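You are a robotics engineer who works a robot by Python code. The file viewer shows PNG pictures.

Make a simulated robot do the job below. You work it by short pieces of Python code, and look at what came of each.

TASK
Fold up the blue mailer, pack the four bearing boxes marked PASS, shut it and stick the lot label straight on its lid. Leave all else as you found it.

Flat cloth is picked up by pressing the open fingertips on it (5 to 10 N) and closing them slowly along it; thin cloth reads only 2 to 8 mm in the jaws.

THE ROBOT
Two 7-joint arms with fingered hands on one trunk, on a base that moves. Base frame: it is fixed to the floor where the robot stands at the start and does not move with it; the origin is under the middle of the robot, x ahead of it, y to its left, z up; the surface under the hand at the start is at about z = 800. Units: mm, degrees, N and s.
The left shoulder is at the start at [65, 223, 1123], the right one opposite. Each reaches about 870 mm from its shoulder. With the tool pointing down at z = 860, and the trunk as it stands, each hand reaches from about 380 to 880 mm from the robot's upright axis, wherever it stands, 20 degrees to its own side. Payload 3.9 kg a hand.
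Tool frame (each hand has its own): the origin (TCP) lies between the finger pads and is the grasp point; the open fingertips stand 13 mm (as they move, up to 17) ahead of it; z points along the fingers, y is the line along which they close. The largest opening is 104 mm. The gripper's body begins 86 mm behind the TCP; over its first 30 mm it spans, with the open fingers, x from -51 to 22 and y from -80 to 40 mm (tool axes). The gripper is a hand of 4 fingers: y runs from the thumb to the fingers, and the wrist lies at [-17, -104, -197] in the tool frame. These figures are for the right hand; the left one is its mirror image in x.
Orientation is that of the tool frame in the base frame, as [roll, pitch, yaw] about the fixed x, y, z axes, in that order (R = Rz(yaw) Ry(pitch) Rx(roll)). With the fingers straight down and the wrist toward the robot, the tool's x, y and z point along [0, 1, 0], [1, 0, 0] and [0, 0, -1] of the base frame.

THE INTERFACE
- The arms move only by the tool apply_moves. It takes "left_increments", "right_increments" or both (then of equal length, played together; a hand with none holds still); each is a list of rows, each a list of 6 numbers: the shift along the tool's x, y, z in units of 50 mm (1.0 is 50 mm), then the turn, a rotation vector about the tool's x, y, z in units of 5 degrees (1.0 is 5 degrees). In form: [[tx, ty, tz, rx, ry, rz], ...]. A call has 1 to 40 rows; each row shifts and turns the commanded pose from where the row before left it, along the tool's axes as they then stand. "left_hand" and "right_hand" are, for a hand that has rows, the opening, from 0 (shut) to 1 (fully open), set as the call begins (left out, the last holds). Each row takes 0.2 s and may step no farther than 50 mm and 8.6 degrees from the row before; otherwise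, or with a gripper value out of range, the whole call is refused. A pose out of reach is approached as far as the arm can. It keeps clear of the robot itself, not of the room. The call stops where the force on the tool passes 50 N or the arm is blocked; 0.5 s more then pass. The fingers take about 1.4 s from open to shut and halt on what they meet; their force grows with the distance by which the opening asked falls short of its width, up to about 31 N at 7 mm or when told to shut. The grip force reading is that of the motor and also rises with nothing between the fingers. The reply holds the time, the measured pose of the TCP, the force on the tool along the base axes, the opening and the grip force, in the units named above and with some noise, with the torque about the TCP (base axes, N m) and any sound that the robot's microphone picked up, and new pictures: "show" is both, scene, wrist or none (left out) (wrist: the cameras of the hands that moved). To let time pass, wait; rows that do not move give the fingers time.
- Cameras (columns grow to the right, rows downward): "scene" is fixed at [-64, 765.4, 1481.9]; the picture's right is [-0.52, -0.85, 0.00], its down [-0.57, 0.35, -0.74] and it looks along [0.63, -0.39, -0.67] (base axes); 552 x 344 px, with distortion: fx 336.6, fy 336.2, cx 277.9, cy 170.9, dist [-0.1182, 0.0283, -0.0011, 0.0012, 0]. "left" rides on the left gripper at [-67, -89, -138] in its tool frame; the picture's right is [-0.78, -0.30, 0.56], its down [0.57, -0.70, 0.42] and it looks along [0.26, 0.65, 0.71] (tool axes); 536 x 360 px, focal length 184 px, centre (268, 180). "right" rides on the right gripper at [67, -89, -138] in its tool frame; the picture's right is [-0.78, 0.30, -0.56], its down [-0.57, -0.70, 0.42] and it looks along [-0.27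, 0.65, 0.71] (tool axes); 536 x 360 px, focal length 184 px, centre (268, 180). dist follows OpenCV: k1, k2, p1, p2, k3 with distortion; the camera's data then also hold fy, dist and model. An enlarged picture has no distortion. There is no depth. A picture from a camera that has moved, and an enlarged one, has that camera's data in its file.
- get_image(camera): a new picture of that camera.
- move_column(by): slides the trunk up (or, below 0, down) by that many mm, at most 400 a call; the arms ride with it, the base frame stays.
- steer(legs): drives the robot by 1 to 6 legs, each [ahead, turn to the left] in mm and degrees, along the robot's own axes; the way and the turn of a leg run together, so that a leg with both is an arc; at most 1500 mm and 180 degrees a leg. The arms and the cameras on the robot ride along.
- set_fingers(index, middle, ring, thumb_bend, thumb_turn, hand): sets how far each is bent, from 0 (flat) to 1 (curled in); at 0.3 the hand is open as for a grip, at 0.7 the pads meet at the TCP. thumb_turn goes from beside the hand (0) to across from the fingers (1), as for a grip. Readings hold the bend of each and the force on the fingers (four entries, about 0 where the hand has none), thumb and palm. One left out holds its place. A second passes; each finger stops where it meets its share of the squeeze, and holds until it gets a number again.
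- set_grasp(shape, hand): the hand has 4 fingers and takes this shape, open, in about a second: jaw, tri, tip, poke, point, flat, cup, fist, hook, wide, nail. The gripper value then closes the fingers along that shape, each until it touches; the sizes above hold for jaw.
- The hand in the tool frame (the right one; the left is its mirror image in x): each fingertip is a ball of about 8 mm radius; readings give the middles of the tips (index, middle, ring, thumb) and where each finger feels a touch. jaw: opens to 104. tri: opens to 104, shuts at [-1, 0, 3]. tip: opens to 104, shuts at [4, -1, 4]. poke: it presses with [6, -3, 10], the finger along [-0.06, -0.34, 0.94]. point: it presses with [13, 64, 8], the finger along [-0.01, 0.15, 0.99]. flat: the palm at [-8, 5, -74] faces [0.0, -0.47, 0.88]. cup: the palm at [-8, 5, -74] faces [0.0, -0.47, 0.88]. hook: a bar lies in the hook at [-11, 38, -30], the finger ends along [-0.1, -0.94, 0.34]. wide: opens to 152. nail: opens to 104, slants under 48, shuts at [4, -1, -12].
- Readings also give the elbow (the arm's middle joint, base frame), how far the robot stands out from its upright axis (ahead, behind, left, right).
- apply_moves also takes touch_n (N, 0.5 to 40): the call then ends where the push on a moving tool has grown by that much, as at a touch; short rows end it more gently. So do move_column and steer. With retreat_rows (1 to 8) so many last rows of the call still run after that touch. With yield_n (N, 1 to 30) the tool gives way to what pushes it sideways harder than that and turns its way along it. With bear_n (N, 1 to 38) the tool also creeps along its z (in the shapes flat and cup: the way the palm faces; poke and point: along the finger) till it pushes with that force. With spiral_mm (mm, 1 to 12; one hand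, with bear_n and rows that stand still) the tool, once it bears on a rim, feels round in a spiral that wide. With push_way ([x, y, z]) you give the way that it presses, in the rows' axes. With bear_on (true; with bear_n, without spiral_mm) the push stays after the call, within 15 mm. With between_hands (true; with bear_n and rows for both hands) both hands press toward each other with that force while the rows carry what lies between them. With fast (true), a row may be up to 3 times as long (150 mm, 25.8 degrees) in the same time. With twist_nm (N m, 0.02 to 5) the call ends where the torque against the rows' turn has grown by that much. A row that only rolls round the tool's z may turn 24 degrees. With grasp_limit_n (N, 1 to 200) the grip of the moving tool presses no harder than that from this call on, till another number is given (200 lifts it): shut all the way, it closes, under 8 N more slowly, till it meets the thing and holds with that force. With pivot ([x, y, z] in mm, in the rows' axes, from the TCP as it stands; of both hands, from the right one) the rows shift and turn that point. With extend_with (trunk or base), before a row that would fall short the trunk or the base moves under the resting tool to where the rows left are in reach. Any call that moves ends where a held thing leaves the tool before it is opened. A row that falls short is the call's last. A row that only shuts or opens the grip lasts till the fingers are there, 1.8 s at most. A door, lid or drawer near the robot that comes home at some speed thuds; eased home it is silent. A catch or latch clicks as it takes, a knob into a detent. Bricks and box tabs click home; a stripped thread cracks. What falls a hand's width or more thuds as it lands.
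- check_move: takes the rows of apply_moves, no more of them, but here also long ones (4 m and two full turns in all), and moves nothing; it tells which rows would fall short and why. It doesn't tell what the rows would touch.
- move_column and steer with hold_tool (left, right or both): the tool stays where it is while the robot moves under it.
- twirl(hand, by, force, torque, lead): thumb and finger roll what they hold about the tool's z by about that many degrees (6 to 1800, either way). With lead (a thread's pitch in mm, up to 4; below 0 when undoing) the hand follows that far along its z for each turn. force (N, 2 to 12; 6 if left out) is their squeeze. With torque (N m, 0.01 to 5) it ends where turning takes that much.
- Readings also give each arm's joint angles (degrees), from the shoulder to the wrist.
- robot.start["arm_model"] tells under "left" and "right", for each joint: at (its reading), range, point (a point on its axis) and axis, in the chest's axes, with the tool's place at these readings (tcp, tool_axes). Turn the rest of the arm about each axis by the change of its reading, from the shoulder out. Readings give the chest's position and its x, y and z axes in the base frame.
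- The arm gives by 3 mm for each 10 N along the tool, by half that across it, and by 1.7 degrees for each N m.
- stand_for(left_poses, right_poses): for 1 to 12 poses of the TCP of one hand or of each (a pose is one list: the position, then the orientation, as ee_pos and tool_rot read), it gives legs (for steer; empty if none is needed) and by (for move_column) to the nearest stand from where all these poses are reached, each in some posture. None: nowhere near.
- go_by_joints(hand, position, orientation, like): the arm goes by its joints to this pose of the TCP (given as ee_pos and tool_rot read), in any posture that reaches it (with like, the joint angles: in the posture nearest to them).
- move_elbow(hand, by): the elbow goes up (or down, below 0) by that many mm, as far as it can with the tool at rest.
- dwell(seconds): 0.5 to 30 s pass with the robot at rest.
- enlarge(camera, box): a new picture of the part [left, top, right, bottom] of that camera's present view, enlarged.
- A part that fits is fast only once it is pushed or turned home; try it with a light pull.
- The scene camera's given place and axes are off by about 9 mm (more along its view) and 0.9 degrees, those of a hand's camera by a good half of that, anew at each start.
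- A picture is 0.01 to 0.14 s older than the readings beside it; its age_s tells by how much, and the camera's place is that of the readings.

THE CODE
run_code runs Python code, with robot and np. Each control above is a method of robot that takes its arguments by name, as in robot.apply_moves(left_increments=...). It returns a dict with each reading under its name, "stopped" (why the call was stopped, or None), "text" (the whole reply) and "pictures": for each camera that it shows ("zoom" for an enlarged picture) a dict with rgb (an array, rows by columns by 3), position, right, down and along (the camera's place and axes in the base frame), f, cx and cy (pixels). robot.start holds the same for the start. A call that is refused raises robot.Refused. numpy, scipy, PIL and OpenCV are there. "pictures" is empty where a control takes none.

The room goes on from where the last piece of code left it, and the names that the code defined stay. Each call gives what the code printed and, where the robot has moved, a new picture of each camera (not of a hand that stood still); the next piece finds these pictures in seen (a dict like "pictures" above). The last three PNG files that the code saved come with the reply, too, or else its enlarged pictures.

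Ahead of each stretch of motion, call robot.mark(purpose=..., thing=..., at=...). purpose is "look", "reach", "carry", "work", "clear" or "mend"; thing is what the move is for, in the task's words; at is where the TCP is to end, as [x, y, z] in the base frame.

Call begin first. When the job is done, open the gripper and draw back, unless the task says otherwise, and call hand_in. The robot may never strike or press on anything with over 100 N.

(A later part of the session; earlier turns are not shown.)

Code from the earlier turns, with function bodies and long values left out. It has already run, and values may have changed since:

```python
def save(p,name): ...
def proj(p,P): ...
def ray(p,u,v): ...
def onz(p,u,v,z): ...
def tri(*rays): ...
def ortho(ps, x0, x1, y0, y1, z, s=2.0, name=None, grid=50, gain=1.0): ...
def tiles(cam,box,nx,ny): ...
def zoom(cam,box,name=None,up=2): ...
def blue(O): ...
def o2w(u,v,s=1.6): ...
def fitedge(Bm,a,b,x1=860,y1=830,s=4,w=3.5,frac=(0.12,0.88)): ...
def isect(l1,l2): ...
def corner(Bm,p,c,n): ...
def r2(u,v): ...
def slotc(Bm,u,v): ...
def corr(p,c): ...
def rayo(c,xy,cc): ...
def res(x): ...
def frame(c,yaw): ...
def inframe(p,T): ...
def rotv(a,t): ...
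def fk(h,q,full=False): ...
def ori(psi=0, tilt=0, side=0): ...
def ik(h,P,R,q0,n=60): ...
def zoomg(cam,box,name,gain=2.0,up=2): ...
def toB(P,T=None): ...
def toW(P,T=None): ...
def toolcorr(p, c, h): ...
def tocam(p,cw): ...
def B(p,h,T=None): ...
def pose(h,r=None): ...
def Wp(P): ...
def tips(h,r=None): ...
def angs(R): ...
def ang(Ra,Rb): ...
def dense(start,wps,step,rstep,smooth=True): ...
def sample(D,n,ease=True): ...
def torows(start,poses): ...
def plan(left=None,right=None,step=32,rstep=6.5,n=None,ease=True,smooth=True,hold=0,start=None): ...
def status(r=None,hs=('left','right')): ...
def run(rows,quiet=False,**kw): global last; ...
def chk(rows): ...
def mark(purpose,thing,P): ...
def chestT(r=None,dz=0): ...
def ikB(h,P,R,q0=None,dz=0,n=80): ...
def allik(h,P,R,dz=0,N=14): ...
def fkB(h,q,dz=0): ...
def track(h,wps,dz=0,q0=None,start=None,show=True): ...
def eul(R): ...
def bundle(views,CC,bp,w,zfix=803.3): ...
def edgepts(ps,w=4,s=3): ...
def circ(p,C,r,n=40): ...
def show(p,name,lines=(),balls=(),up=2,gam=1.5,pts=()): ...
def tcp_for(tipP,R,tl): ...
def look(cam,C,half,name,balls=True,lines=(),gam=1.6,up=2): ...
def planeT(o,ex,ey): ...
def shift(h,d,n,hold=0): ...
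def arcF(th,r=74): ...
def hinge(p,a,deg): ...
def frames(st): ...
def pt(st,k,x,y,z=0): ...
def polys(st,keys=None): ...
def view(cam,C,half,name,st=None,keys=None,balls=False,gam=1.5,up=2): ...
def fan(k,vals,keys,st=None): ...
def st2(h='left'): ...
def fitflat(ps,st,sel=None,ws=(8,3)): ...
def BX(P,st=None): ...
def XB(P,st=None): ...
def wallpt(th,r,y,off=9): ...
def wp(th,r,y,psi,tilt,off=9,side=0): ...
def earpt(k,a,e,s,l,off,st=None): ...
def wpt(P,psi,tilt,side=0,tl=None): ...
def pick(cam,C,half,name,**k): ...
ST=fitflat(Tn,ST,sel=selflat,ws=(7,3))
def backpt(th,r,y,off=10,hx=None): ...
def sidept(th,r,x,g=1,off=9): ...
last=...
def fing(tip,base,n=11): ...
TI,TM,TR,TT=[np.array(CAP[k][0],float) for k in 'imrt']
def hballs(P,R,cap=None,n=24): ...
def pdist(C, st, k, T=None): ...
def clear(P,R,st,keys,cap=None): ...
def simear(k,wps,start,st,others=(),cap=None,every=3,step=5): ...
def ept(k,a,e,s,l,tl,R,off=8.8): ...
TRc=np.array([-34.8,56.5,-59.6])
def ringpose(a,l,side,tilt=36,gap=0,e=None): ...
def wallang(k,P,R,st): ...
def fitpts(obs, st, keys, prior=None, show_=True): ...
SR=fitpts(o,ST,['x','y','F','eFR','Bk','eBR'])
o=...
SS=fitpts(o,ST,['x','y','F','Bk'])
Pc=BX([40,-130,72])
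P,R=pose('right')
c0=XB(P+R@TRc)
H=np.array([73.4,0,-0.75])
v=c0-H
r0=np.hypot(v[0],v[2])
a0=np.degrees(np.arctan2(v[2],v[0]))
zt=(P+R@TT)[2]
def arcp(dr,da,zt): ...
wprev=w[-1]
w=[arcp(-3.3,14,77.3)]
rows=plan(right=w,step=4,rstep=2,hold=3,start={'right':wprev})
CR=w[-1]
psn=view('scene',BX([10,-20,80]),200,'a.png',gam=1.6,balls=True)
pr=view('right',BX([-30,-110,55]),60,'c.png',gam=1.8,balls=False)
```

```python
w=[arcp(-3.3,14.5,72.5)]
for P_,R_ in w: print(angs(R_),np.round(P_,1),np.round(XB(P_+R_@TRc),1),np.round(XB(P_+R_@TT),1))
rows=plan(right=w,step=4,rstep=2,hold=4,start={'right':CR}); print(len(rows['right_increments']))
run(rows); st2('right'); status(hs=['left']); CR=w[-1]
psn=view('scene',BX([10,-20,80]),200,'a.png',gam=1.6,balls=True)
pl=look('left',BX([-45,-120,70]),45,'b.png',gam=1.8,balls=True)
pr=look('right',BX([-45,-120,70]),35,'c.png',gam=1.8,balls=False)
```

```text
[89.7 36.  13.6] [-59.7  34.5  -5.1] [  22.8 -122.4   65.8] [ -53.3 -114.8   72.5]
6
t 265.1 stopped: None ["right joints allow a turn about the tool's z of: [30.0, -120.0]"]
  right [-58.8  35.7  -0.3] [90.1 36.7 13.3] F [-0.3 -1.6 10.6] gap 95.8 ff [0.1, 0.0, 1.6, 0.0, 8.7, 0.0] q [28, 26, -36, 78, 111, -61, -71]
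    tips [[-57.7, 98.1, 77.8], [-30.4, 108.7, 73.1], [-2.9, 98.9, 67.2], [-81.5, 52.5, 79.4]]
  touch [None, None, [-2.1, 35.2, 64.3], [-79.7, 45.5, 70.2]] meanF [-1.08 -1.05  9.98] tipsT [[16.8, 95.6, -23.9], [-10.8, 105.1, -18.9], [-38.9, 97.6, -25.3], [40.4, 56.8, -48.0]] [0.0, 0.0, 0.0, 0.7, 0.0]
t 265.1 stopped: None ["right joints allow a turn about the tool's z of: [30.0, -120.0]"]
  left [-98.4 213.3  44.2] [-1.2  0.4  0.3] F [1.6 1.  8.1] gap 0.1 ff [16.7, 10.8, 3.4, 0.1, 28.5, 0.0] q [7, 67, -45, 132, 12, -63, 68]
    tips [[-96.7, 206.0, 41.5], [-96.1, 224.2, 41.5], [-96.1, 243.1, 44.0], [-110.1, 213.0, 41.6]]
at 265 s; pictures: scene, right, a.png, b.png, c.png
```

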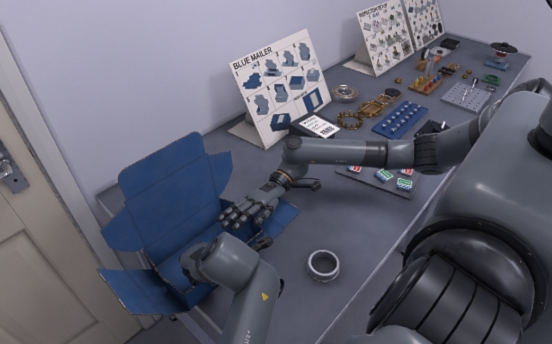

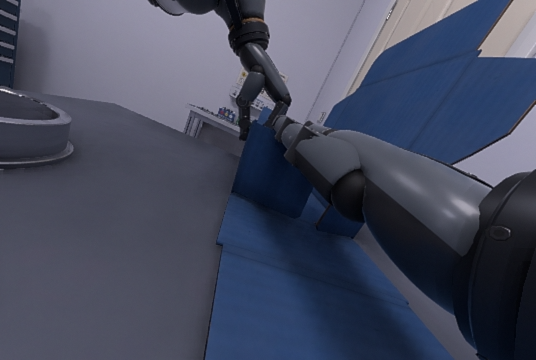

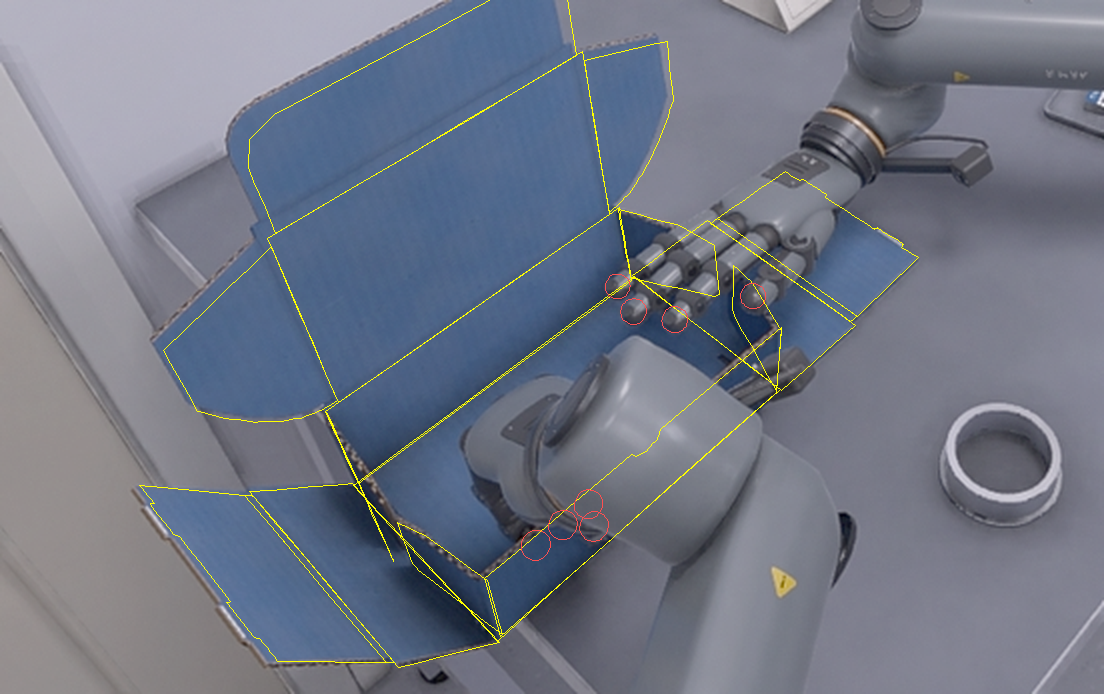

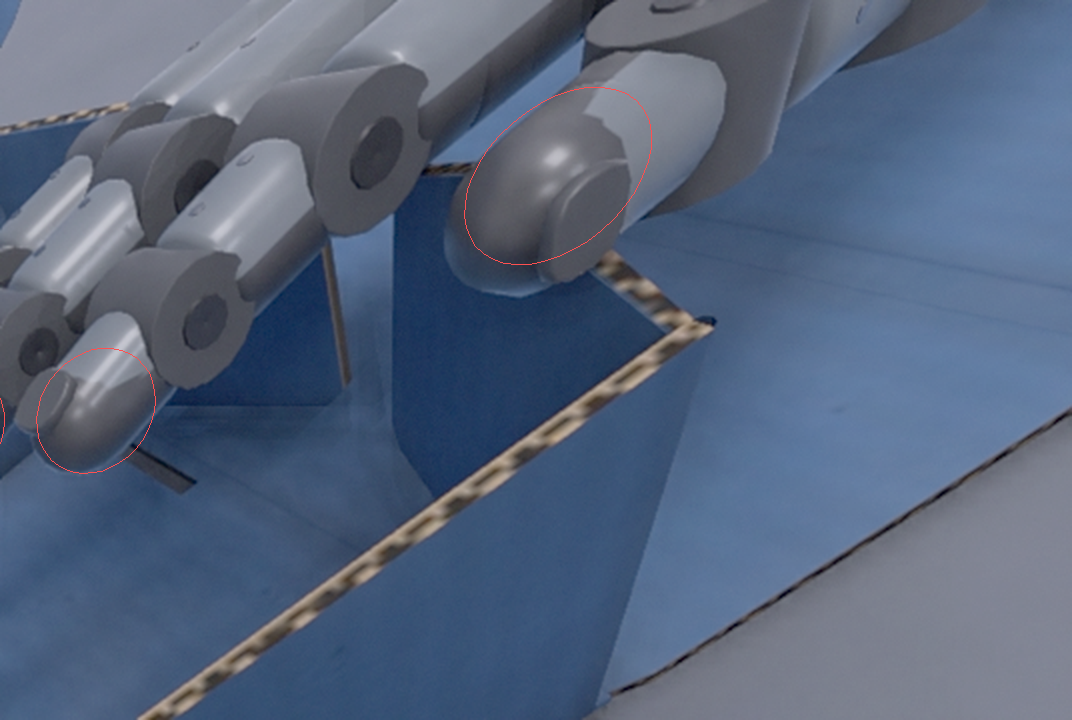

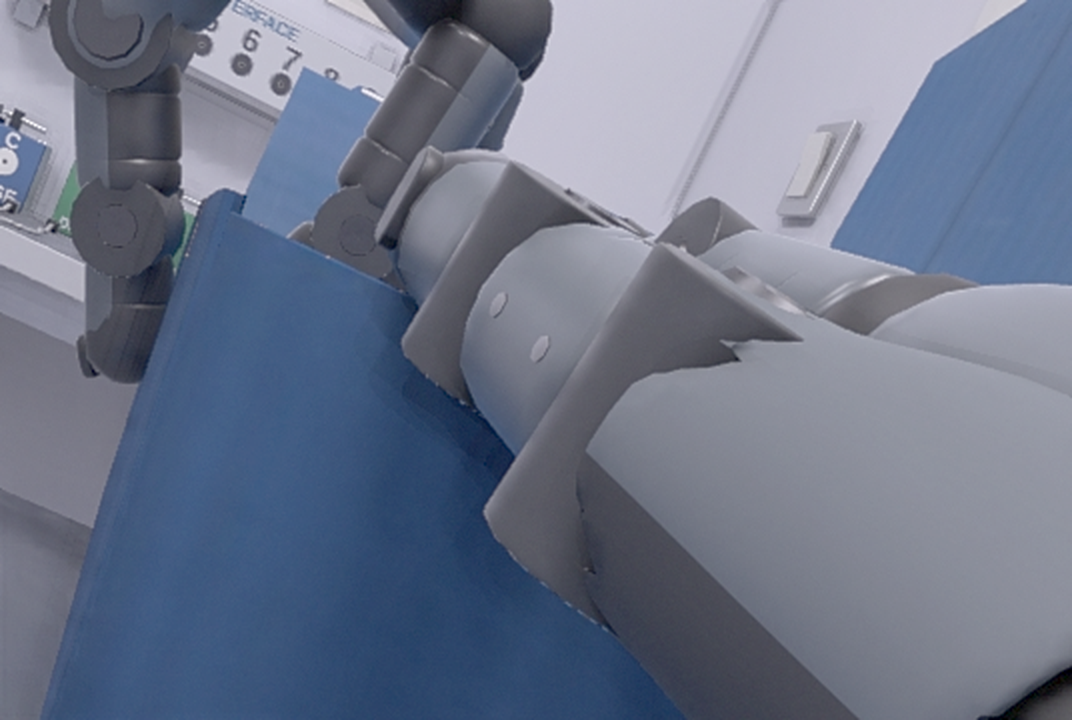

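```python
w=[arcp(-5.8,14.5,74),arcp(-5.8,17,74)]
for P_,R_ in w: print(angs(R_),np.round(P_,1),np.round(XB(P_+R_@TRc),1),np.round(XB(P_+R_@TT),1))
rows=plan(right=w,n=4,ease=False,hold=4,start={'right':CR})
rows['left_increments']=[[0.]*6]*2+shift('left',[2.8,0,0],2,hold=4)['left_increments']
run(rows); st2('right'); CR=w[-1]
ST.update(F=88,Bk=88)
psn=view('scene',BX([10,-20,80]),200,'a.png',gam=1.6,balls=True)
pl=view('left',BX([0,-100,50]),100,'b.png',gam=1.8,balls=True)
pr=view('right',BX([0,-110,45]),80,'c.png',gam=1.8,balls=True)
```

```text
[89.7 36.  16.2] [-61.3  34.6  -4.6] [  24.3 -122.4   63.8] [ -51.4 -114.8   73.9]
[89.7 36.  17.9] [-66.1  34.6  -5.2] [  21.5 -122.4   61.6] [ -53.8 -114.8   74. ]
t 266.9 stopped: None ["left joints allow a turn about the tool's z of: [240.0, -60.0]", "right joints allow a turn about the tool's z of: [40.0, -80.0]"]
  left [-97.1 213.8  44.5] [-1.2  0.2  0.4] F [-2.5  0.6  9.6] gap 0.1 ff [15.7, 9.8, 2.9, 0.0, 30.4, 0.0] q [7, 67, -45, 132, 13, -63, 68]
    tips [[-95.4, 206.5, 41.8], [-94.7, 224.7, 41.8], [-94.7, 243.6, 44.4], [-108.8, 213.5, 41.9]]
  right [-65.8  36.    0.7] [90.2 36.7 16.8] F [-2.3 -1.8  6.8] gap 95.8 ff [0.0, 0.0, 6.2, 0.0, 1.5, 0.0] q [28, 27, -37, 78, 112, -61, -68]
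    tips [[-60.0, 98.4, 78.6], [-33.1, 109.1, 72.2], [-7.3, 99.7, 61.9], [-83.6, 52.8, 81.7]]
  touch [None, None, [-5.4, 34.9, 62.7], [-83.7, 46.6, 70.7]] meanF [-1.74 -1.71  7.31] tipsT [[16.8, 95.6, -23.9], [-10.8, 105.1, -18.9], [-38.5, 96.1, -22.6], [40.4, 56.8, -48.0]] [0.0, 0.0, 0.0, 0.7, 0.0]
at 267 s; pictures: scene, right, a.png, b.png, c.png
```

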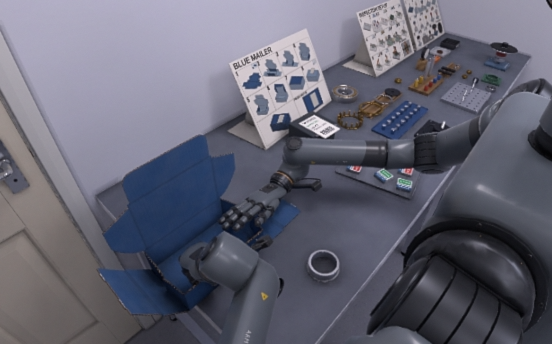

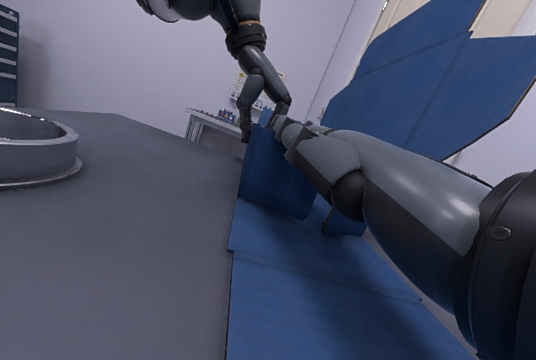

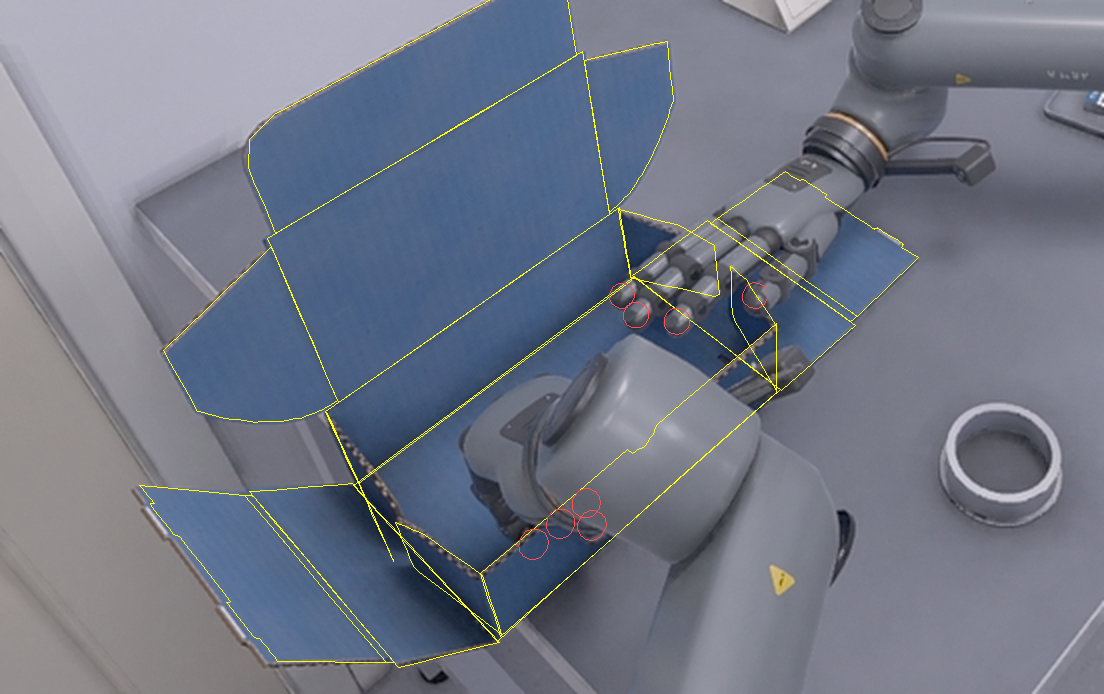

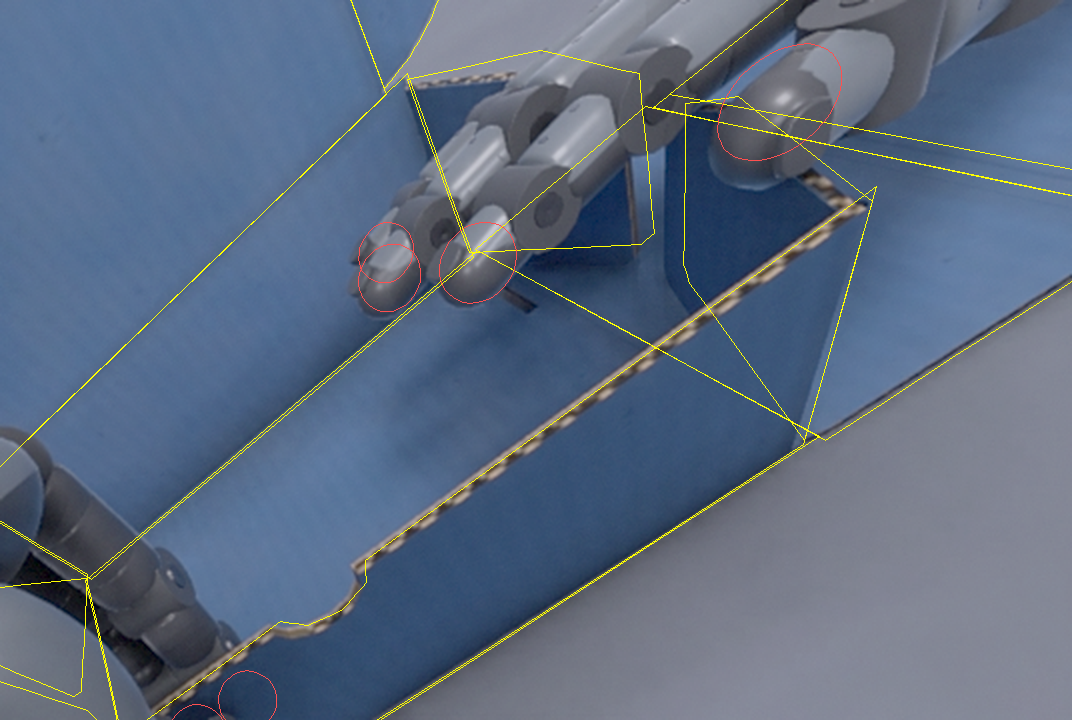

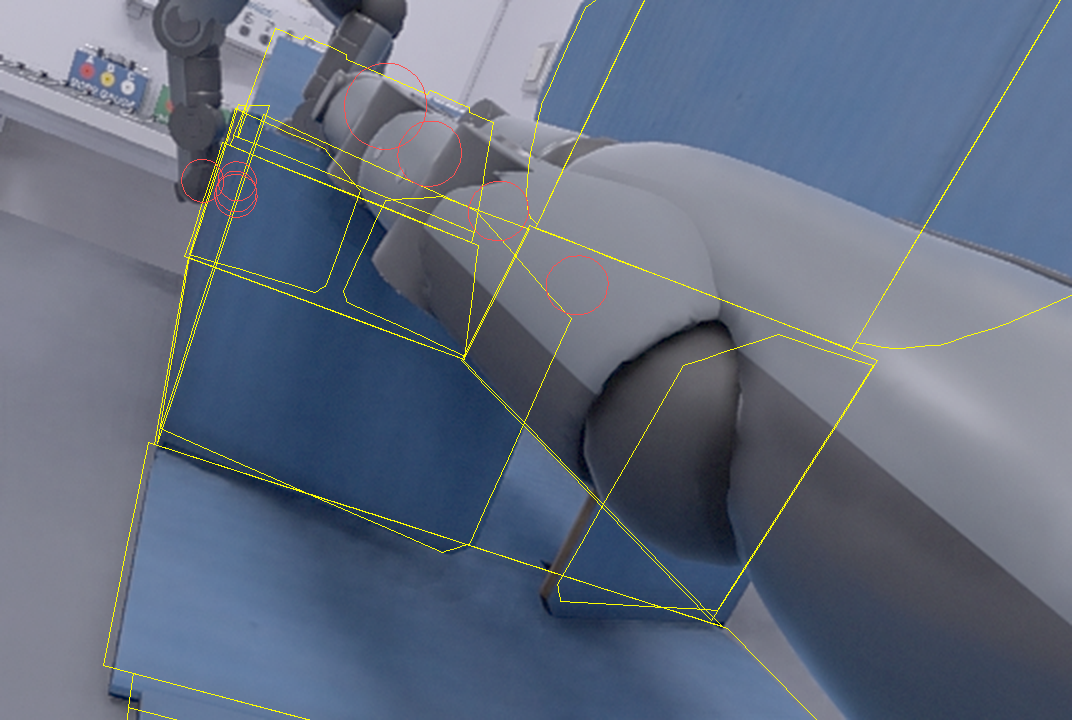

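```python
ST.update(F=87.5,Bk=88,eBR=70,eBL=78,OL=45.5,SL=11)
LM=np.array([11,30,4.]); LT=np.array([0,-30,2.5])   # left middle tip and thumb tip at opening 0.42
def lp(y,z,psi=-90,tilt=10,X=-2,tl=None):
    R=ori(psi,tilt); return (tcp_for(BX([X,y,z]),R,LM if tl is None else tl),R)
P,R=pose('left')
wa=[(P+[0,0,48],R),(np.array([-80,262,150.]),ori(-20,0)),lp(205,152,-50,0,X=-12),lp(250,135,-62,5,X=-12),lp(246,104,-66,8,X=-10)]
wb=[lp(205,104,-72),lp(160,112,-82),lp(122,118,-90),lp(97,118),lp(77.5,106),lp(67,85),lp(66,60),lp(66,37)]
track('left',wa[:2]);track('left',wa[:3]);track('left',wa);track('left',wa+wb[:3]);track('left',wa+wb)
for P_,R_ in wa+wb: print(np.round(P_),np.round(XB(P_+R_@LT)))
r=chk(plan(left=wa+wb,step=45,rstep=8))
```

```text
left end q [3, 90, -21, 137, 53, -47, 41] worst margin 4 err 0.0 elbow [-455.  516.  401.]
left end q [-4, 93, -4, 112, 112, -51, -38] worst margin 4 err 0.0 elbow [-466.  516.  421.]
left end q [5, 70, -1, 90, 112, -75, -69] worst margin 4 err 0.0 elbow [-444.  498.  313.]
left end q [22, 62, -14, 91, 111, -86, -74] worst margin 4 err 0.0 elbow [-377.  472.  295.]
left end q [21, 55, -23, 91, 104, -77, -75] worst margin 4 err 0.0 elbow [-371.  450.  262.]
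[-97. 214.  92.] [-98.  47.  90.]
[-80. 262. 150.] [-80. 105. 148.]
[-68. 388. 156.] [-59. 244. 154.]
[-64. 439. 136.] [-50. 298. 131.]
[-61. 437. 104.] [-44. 296.  97.]
[-50. 398. 103.] [-31. 258.  95.]
[-46. 356. 111.] [-21. 217. 103.]
[-42. 320. 117.] [-13. 181. 109.]
[-42. 295. 117.] [-13. 156. 109.]
[-42. 275. 105.] [-13. 137.  97.]
[-42. 265.  84.] [-13. 126.  76.]
[-42. 264.  59.] [-13. 125.  51.]
[-42. 264.  36.] [-13. 125.  28.]
every row is in reach
left fingertips at the last pose, as now bent (base frame): [[360.0, 761.0, 832.0], [378.0, 767.0, 831.0], [395.0, 773.0, 834.0], [363.0, 776.0, 830.0]]
at 267 s; pictures: scene
```

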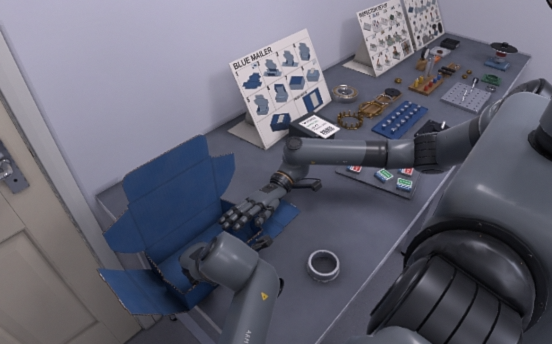

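```python
w=[arcp(-6.1,17,71.6)]
mark('work','front wall of the blue mailer',w[-1][0])
run(plan(right=w,n=1,ease=False,hold=2,start={'right':CR})); st2('right'); CR=w[-1]
ff=last['right_finger forces']
if ff[4]>2.5 and ff[2]>2.5:
    mark('reach','left wall of the blue mailer',wa[-1][0])
    run({'left_increments':[[0.]*6]*1},left_hand=0.42,quiet=True)
    P,R=pose('left'); wa[0]=(P+[0,0,50],R)
    run(plan(left=wa,step=34)); status(hs=['right']); st2('left')
    psn=view('scene',BX([10,60,80]),230,'a.png',gam=1.6,balls=True)
    pl=view('left',BX([0,130,70]),120,'b.png',gam=1.8,balls=True)
    pr=view('right',BX([0,-60,60]),110,'c.png',gam=1.8,balls=True)
```

```text
t 268.1 stopped: None ["right joints allow a turn about the tool's z of: [40.0, -120.0]"]
  right [-64.2  36.3  -1.5] [90.1 36.6 15.4] F [-2.3 -1.3  8.4] gap 95.8 ff [0.0, 0.0, 4.9, 0.1, 5.0, 0.1] q [28, 27, -37, 78, 112, -61, -69]
    tips [[-60.2, 98.8, 76.4], [-33.2, 109.5, 70.6], [-7.1, 100.1, 61.0], [-83.9, 53.9, 78.2]]
  touch [None, None, [-5.5, 35.8, 60.5], [-80.7, 48.4, 70.8]] meanF [-2.17 -1.77  8.87] tipsT [[16.8, 95.6, -23.9], [-10.8, 105.1, -18.9], [-38.5, 96.1, -22.6], [40.2, 56.9, -47.0]] [0.0, 0.0, 0.0, 0.33, 0.0]
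t 274.5 stopped: None ["left joints allow a turn about the tool's z of: [120.0, -40.0]"]
  left [-63.1 436.4  98.6] [-65.7   7.8  -0.2] F [-0.7 -0.7  0.3] gap 44.1 ff [0.1, 0.0, 0.1, 0.0, 0.1, 0.0] q [10, 82, -17, 89, 126, -65, -75]
    tips [[-59.1, 406.1, 98.6], [-40.5, 413.8, 99.3], [-21.7, 422.7, 101.2], [-76.0, 463.5, 91.1]]
t 274.5 stopped: None ["left joints allow a turn about the tool's z of: [120.0, -40.0]"]
  right [-63.6  35.3  -0.2] [89.9 36.7 15.6] F [-1.4 -1.1 10. ] gap 95.8 ff [0.1, 0.0, 5.0, 0.0, 5.3, 0.1] q [28, 27, -37, 78, 112, -61, -69]
    tips [[-59.1, 97.6, 77.8], [-32.0, 108.2, 72.0], [-4.1, 98.4, 63.0], [-85.6, 51.3, 80.1]]
  touch None meanF None tipsT [[-8.8, 29.0, 4.0], [11.3, 29.8, 3.3], [32.1, 29.7, 1.3], [-0.6, -30.7, 3.3]] [0.54, 0.53, 0.53, 0.54, 1.0]
at 274 s; pictures: scene, left, a.png, b.png, c.png
```

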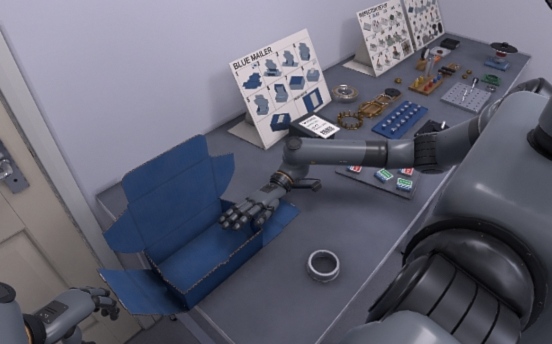

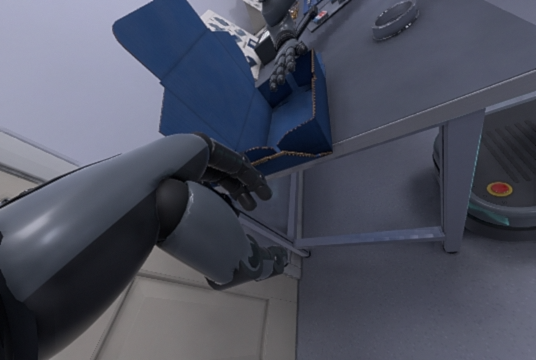

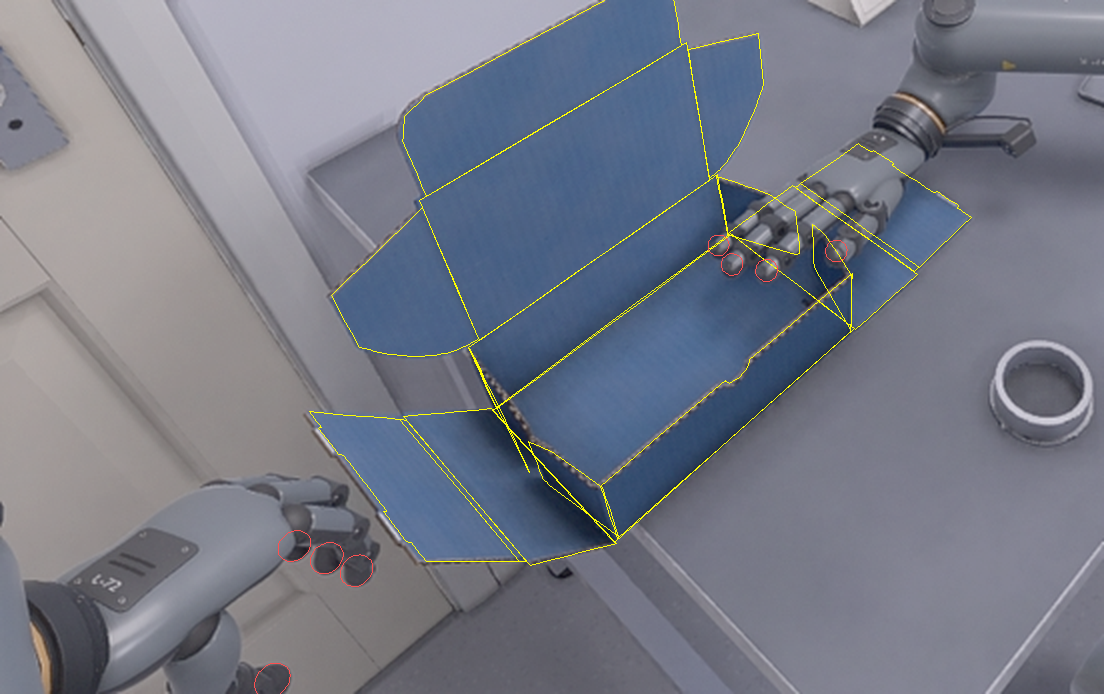

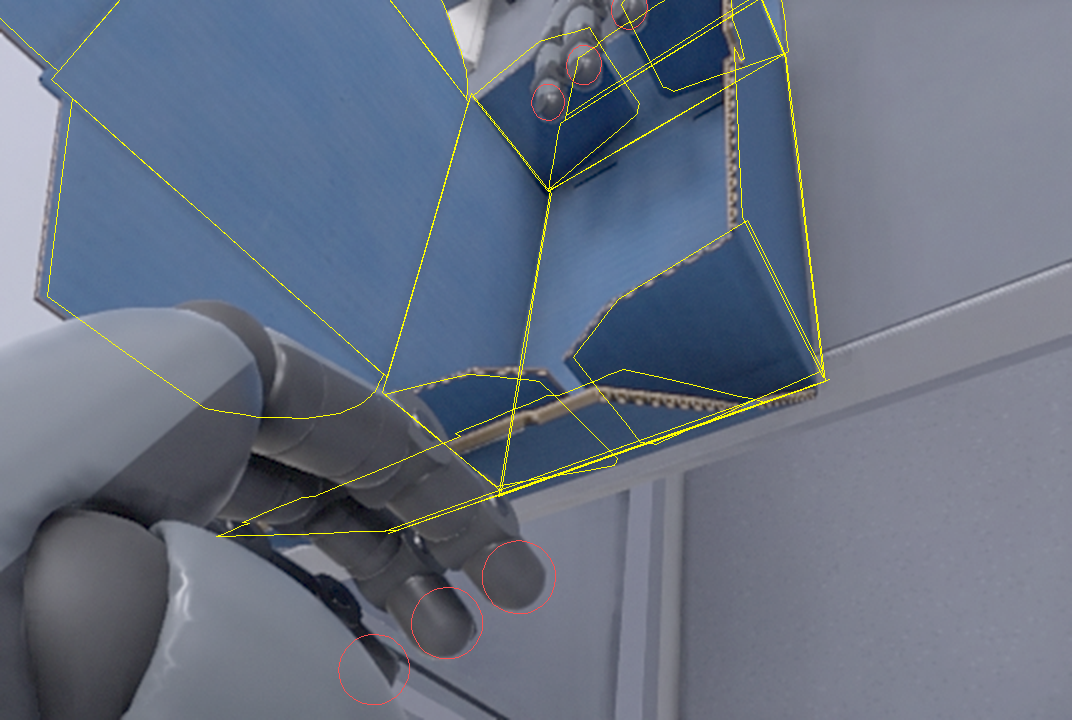

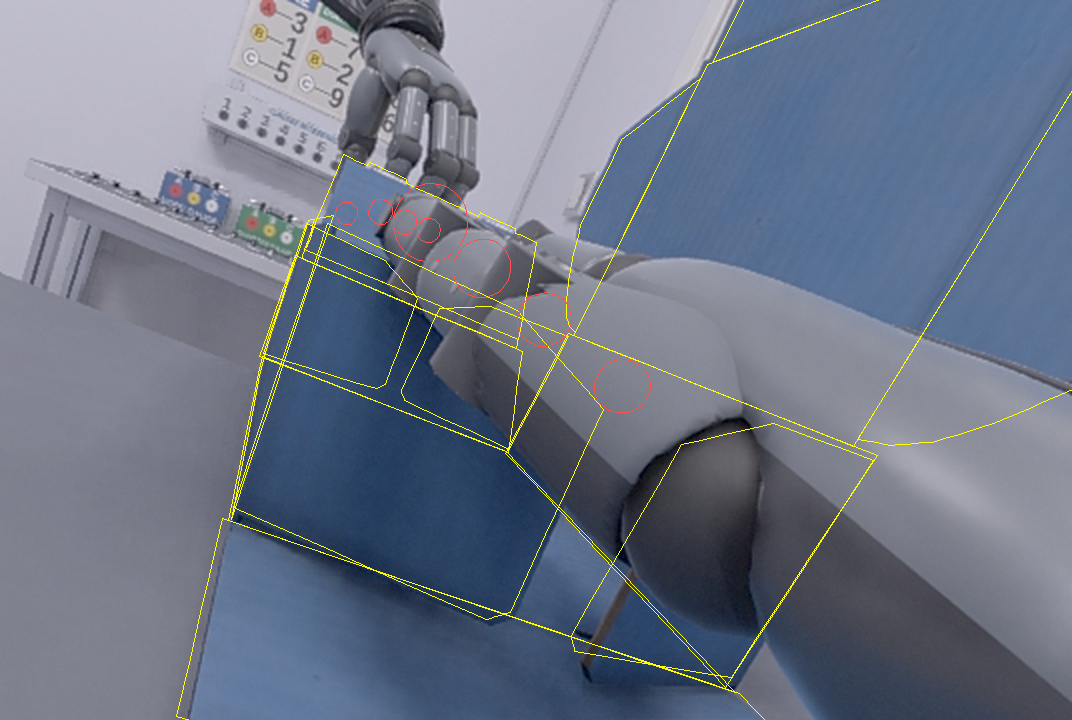

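```python
wb=[lp(205,102,-72),lp(160,110,-82),lp(122,116,-90),lp(97,115),lp(80,106)]
rows=plan(left=wb,step=16,rstep=4,hold=2)
mark('work','left wall of the blue mailer',wb[-1][0])
run(rows); st2('left'); status(hs=['right'])
ST.update(OL=90,SL=62,eFL=90,eBL=90)
psn=view('scene',BX([0,80,70]),160,'a.png',gam=1.6,balls=True)
pl=view('left',BX([0,80,60]),110,'b.png',gam=1.8,balls=True)
pr=view('right',BX([0,100,70]),110,'c.png',gam=1.8,balls=True)
```

```text
t 278.3 stopped: None ["left joints allow a turn about the tool's z of: [130.0, -50.0]"]
  left [-39.8 276.8 105.7] [-90.1  10.2  -0.2] F [0.1 1.1 0.5] gap 44.7 ff [0.0, 0.3, 0.1, 0.0, 0.0, 0.1] q [27, 68, -27, 95, 117, -75, -73]
    tips [[-48.7, 247.5, 106.9], [-28.9, 245.5, 107.3], [-7.8, 247.2, 109.5], [-40.4, 306.4, 97.0]]
  touch None meanF [0.21 0.39 0.03] tipsT [[-8.8, 29.0, 4.0], [11.0, 31.0, 3.9], [32.1, 29.7, 1.3], [-0.6, -30.7, 3.3]] [0.54, 0.53, 0.53, 0.52, 1.0]
t 278.3 stopped: None ["left joints allow a turn about the tool's z of: [130.0, -50.0]"]
  right [-63.2  36.6  -6.8] [89.9 36.1 16.4] F [0.3 0.3 0.5] gap 95.8 ff [0.0, 0.0, 0.0, 0.0, 0.1, 0.1] q [28, 27, -37, 78, 112, -61, -68]
    tips [[-57.8, 99.8, 70.5], [-30.9, 110.3, 64.2], [-3.1, 100.5, 54.9], [-83.2, 53.5, 73.4]]
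at 278 s; pictures: scene, right, left, a.png, b.png, c.png
```

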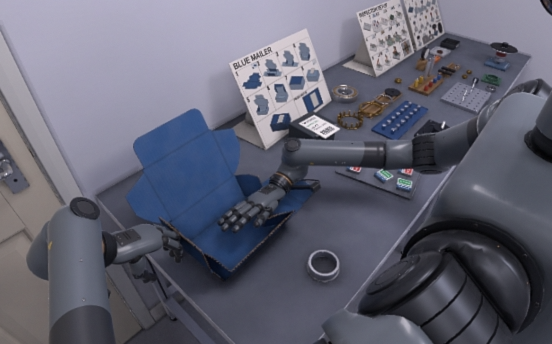

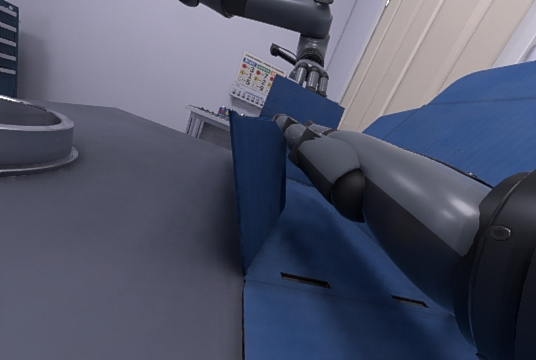

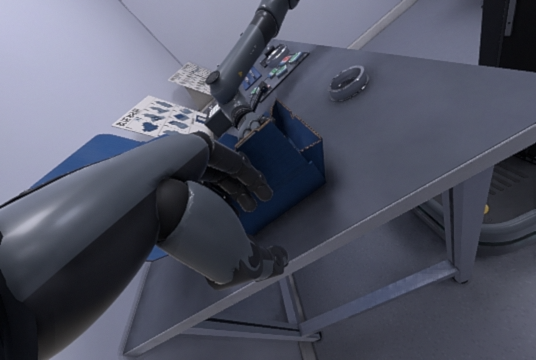

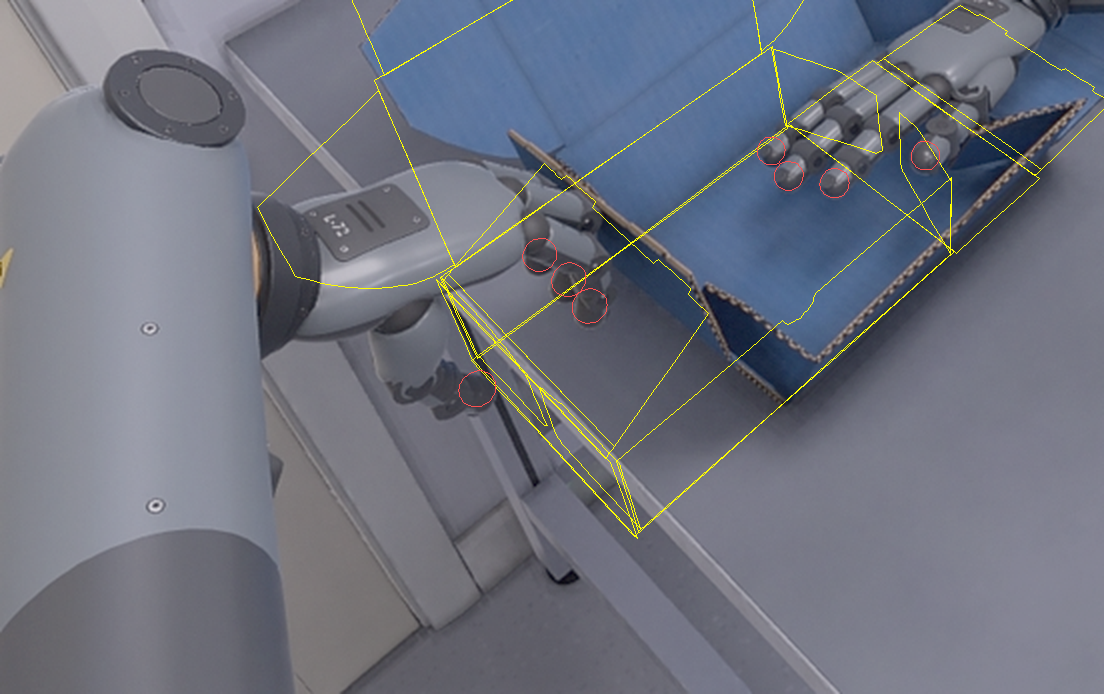

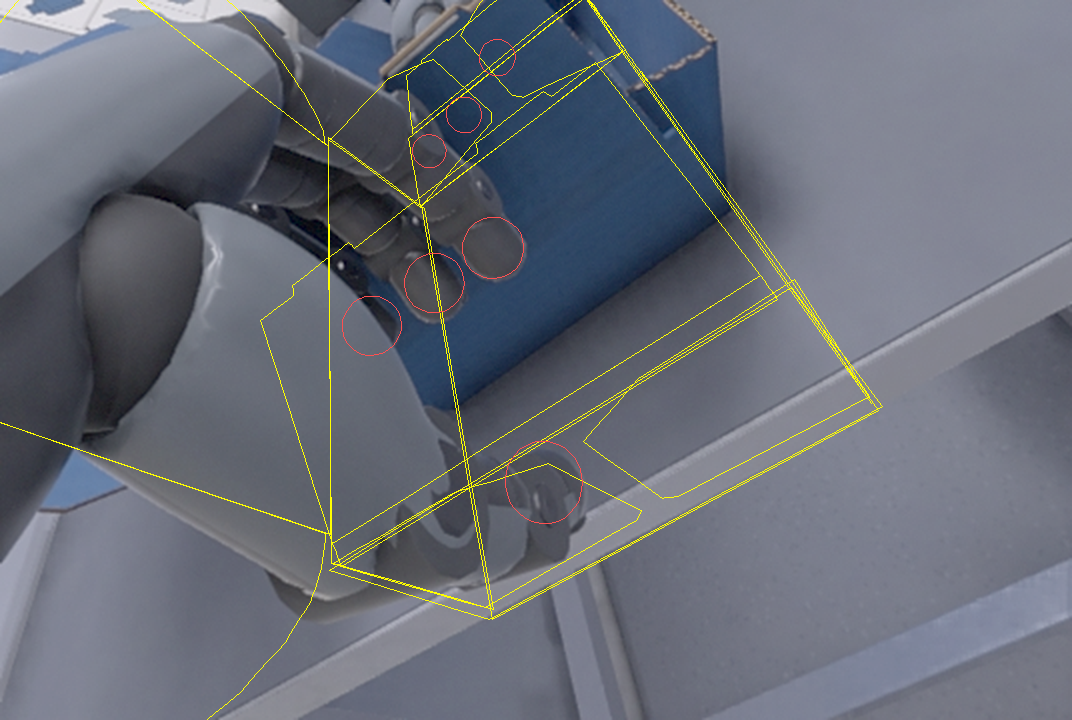

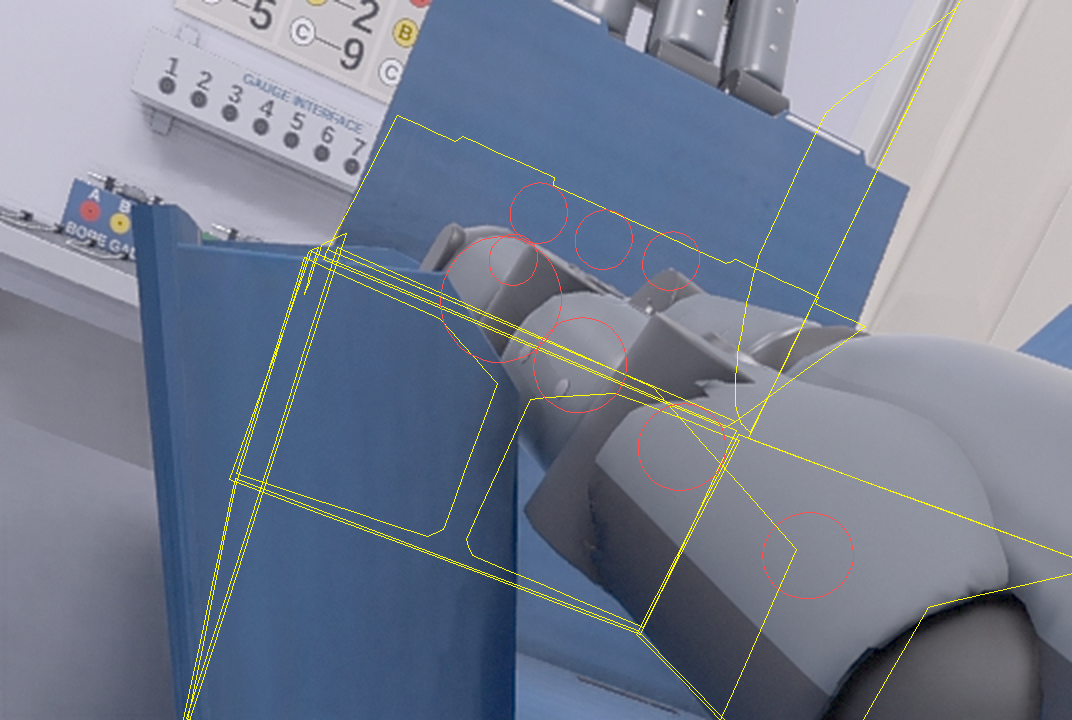

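```python
ST.update(x=-29,y=92,yaw=0,F=68,Bk=55,eFR=135,eBR=130,eFL=82,eBL=82,OL=72,SL=18)
psn=view('scene',BX([0,20,60]),220,'a.png',gam=1.6,balls=False)
pl=view('left',BX([-20,80,60]),110,'b.png',gam=1.8,balls=False)
pr=B(robot.get_image(camera='right')['pictures']['right'],'right'); show(pr,'c.png',lines=polys(ST),gam=1.8)
```

```text
at 278 s; pictures: a.png, b.png, c.png
```

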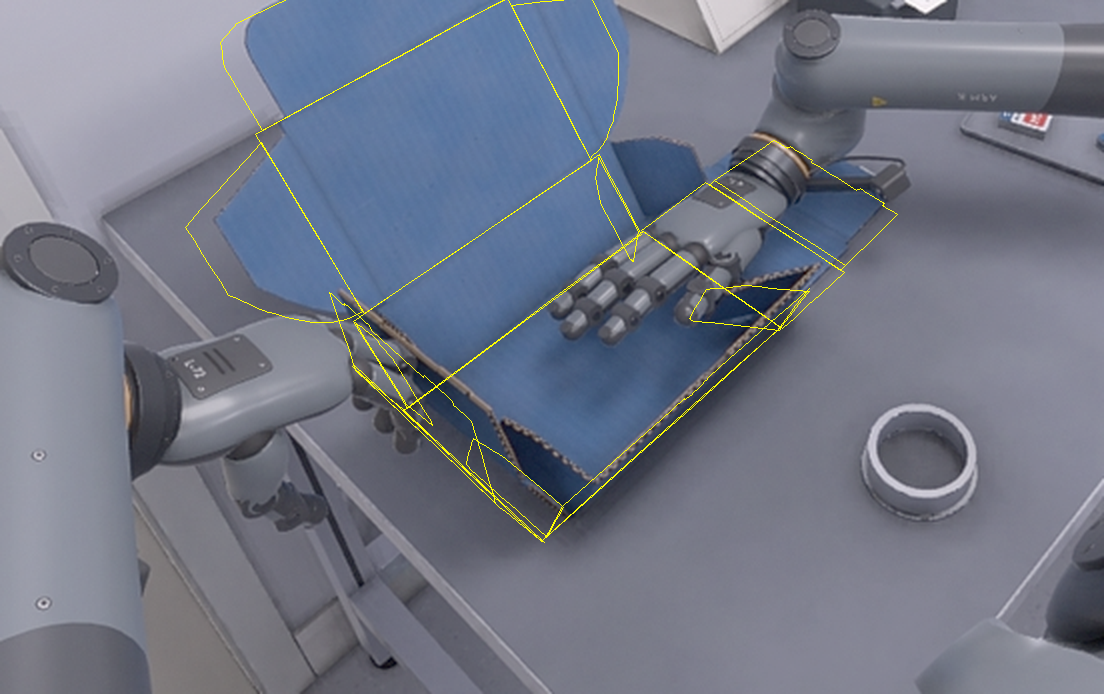

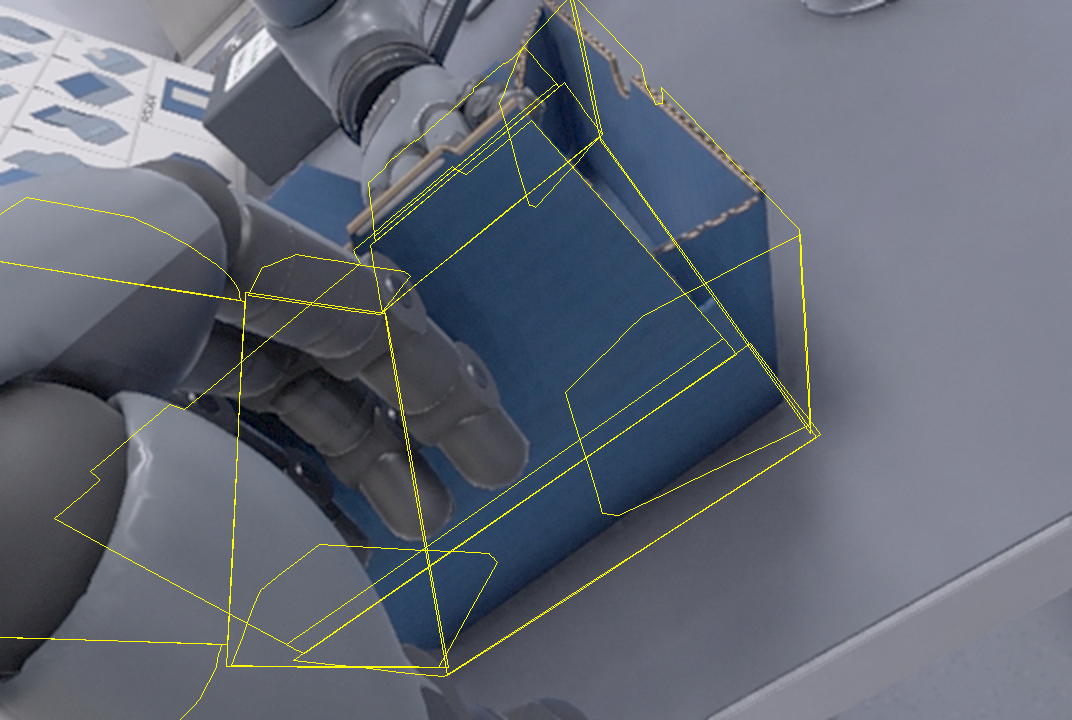

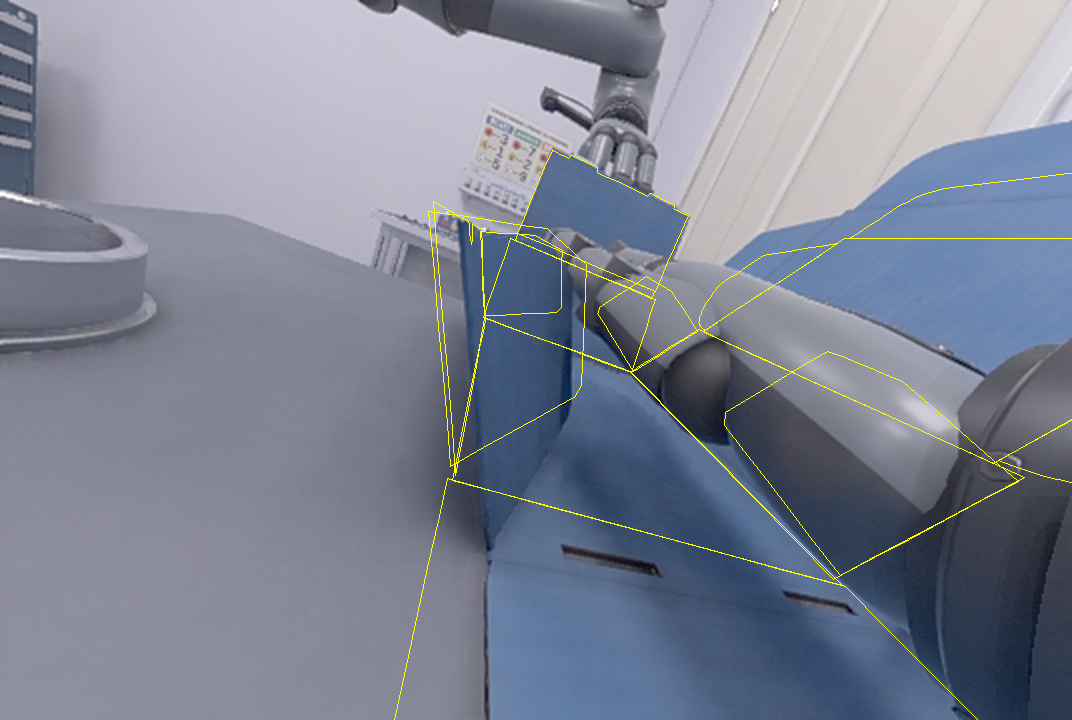

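```python
os_=[(psn,(816,265),'F',(-147,-112)),(psn,(592,483),'F',(-147,112)),(psn,(613,143),'Bk',(146.5,-112)),(psn,(284,120),'Lid',(287.5,103.5)),(psn,(216,217),'DL',(258,169)),(psn,(492,413),'IL',(-67.5,268)),(psn,(340,293),'IL',(67.5,268)),(psn,(563,512),'OL',(-74.5,115)),(psn,(668,140),'eBR',(142,-157)),(psn,(695,150),'eBR',(129.5,-181.2))]
ol=[(pl,(763,192),'F',(-147,112)),(pl,(782,402),'OL',(-74.5,115)),(pl,(540,103),'IL',(-67.5,268)),(pl,(706,305),'OL',(-74.5,189.5))]
orr=[(pr,(562,545),'base',(-52,-106.4,0)),(pr,(661,577),'base',(-25,-110.8,0)),(pr,(783,592),'base',(25,-106.4,0)),(pr,(856,614),'base',(52,-110.8,0)),(pr,(459,221),'F',(-147,-112)),(pr,(487,562),'OR',(-74.5,-115)),(pr,(552,152),'IL',(-67.5,268)),(pr,(686,215),'IL',(67.5,268))]
S=fitpts(os_+ol+orr,{**ST,'eBR':70,'y':75,'x':-22},['x','y','yaw','F','Bk','OL','SL','eBR'])
ST.update(S); ST['eFR']=138
show(psn,'a.png',lines=polys(ST),gam=1.6);show(pl,'b.png',lines=polys(ST),gam=1.8)
```

```text
{'x': -21.9, 'y': 72.5, 'yaw': 2.4, 'F': 66.3, 'Bk': 65.2, 'OL': 70.1, 'SL': 12.0, 'eBR': 70.3} res [3.6 1.6 3.1 5.8 3.8 4.5 3.9 4.7 5.  1.1 0.7 2.6 3.6 2.5 1.  1.8 0.9 0.6
 0.7 2.  1.9 4.1]
at 278 s; pictures: a.png, b.png
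```

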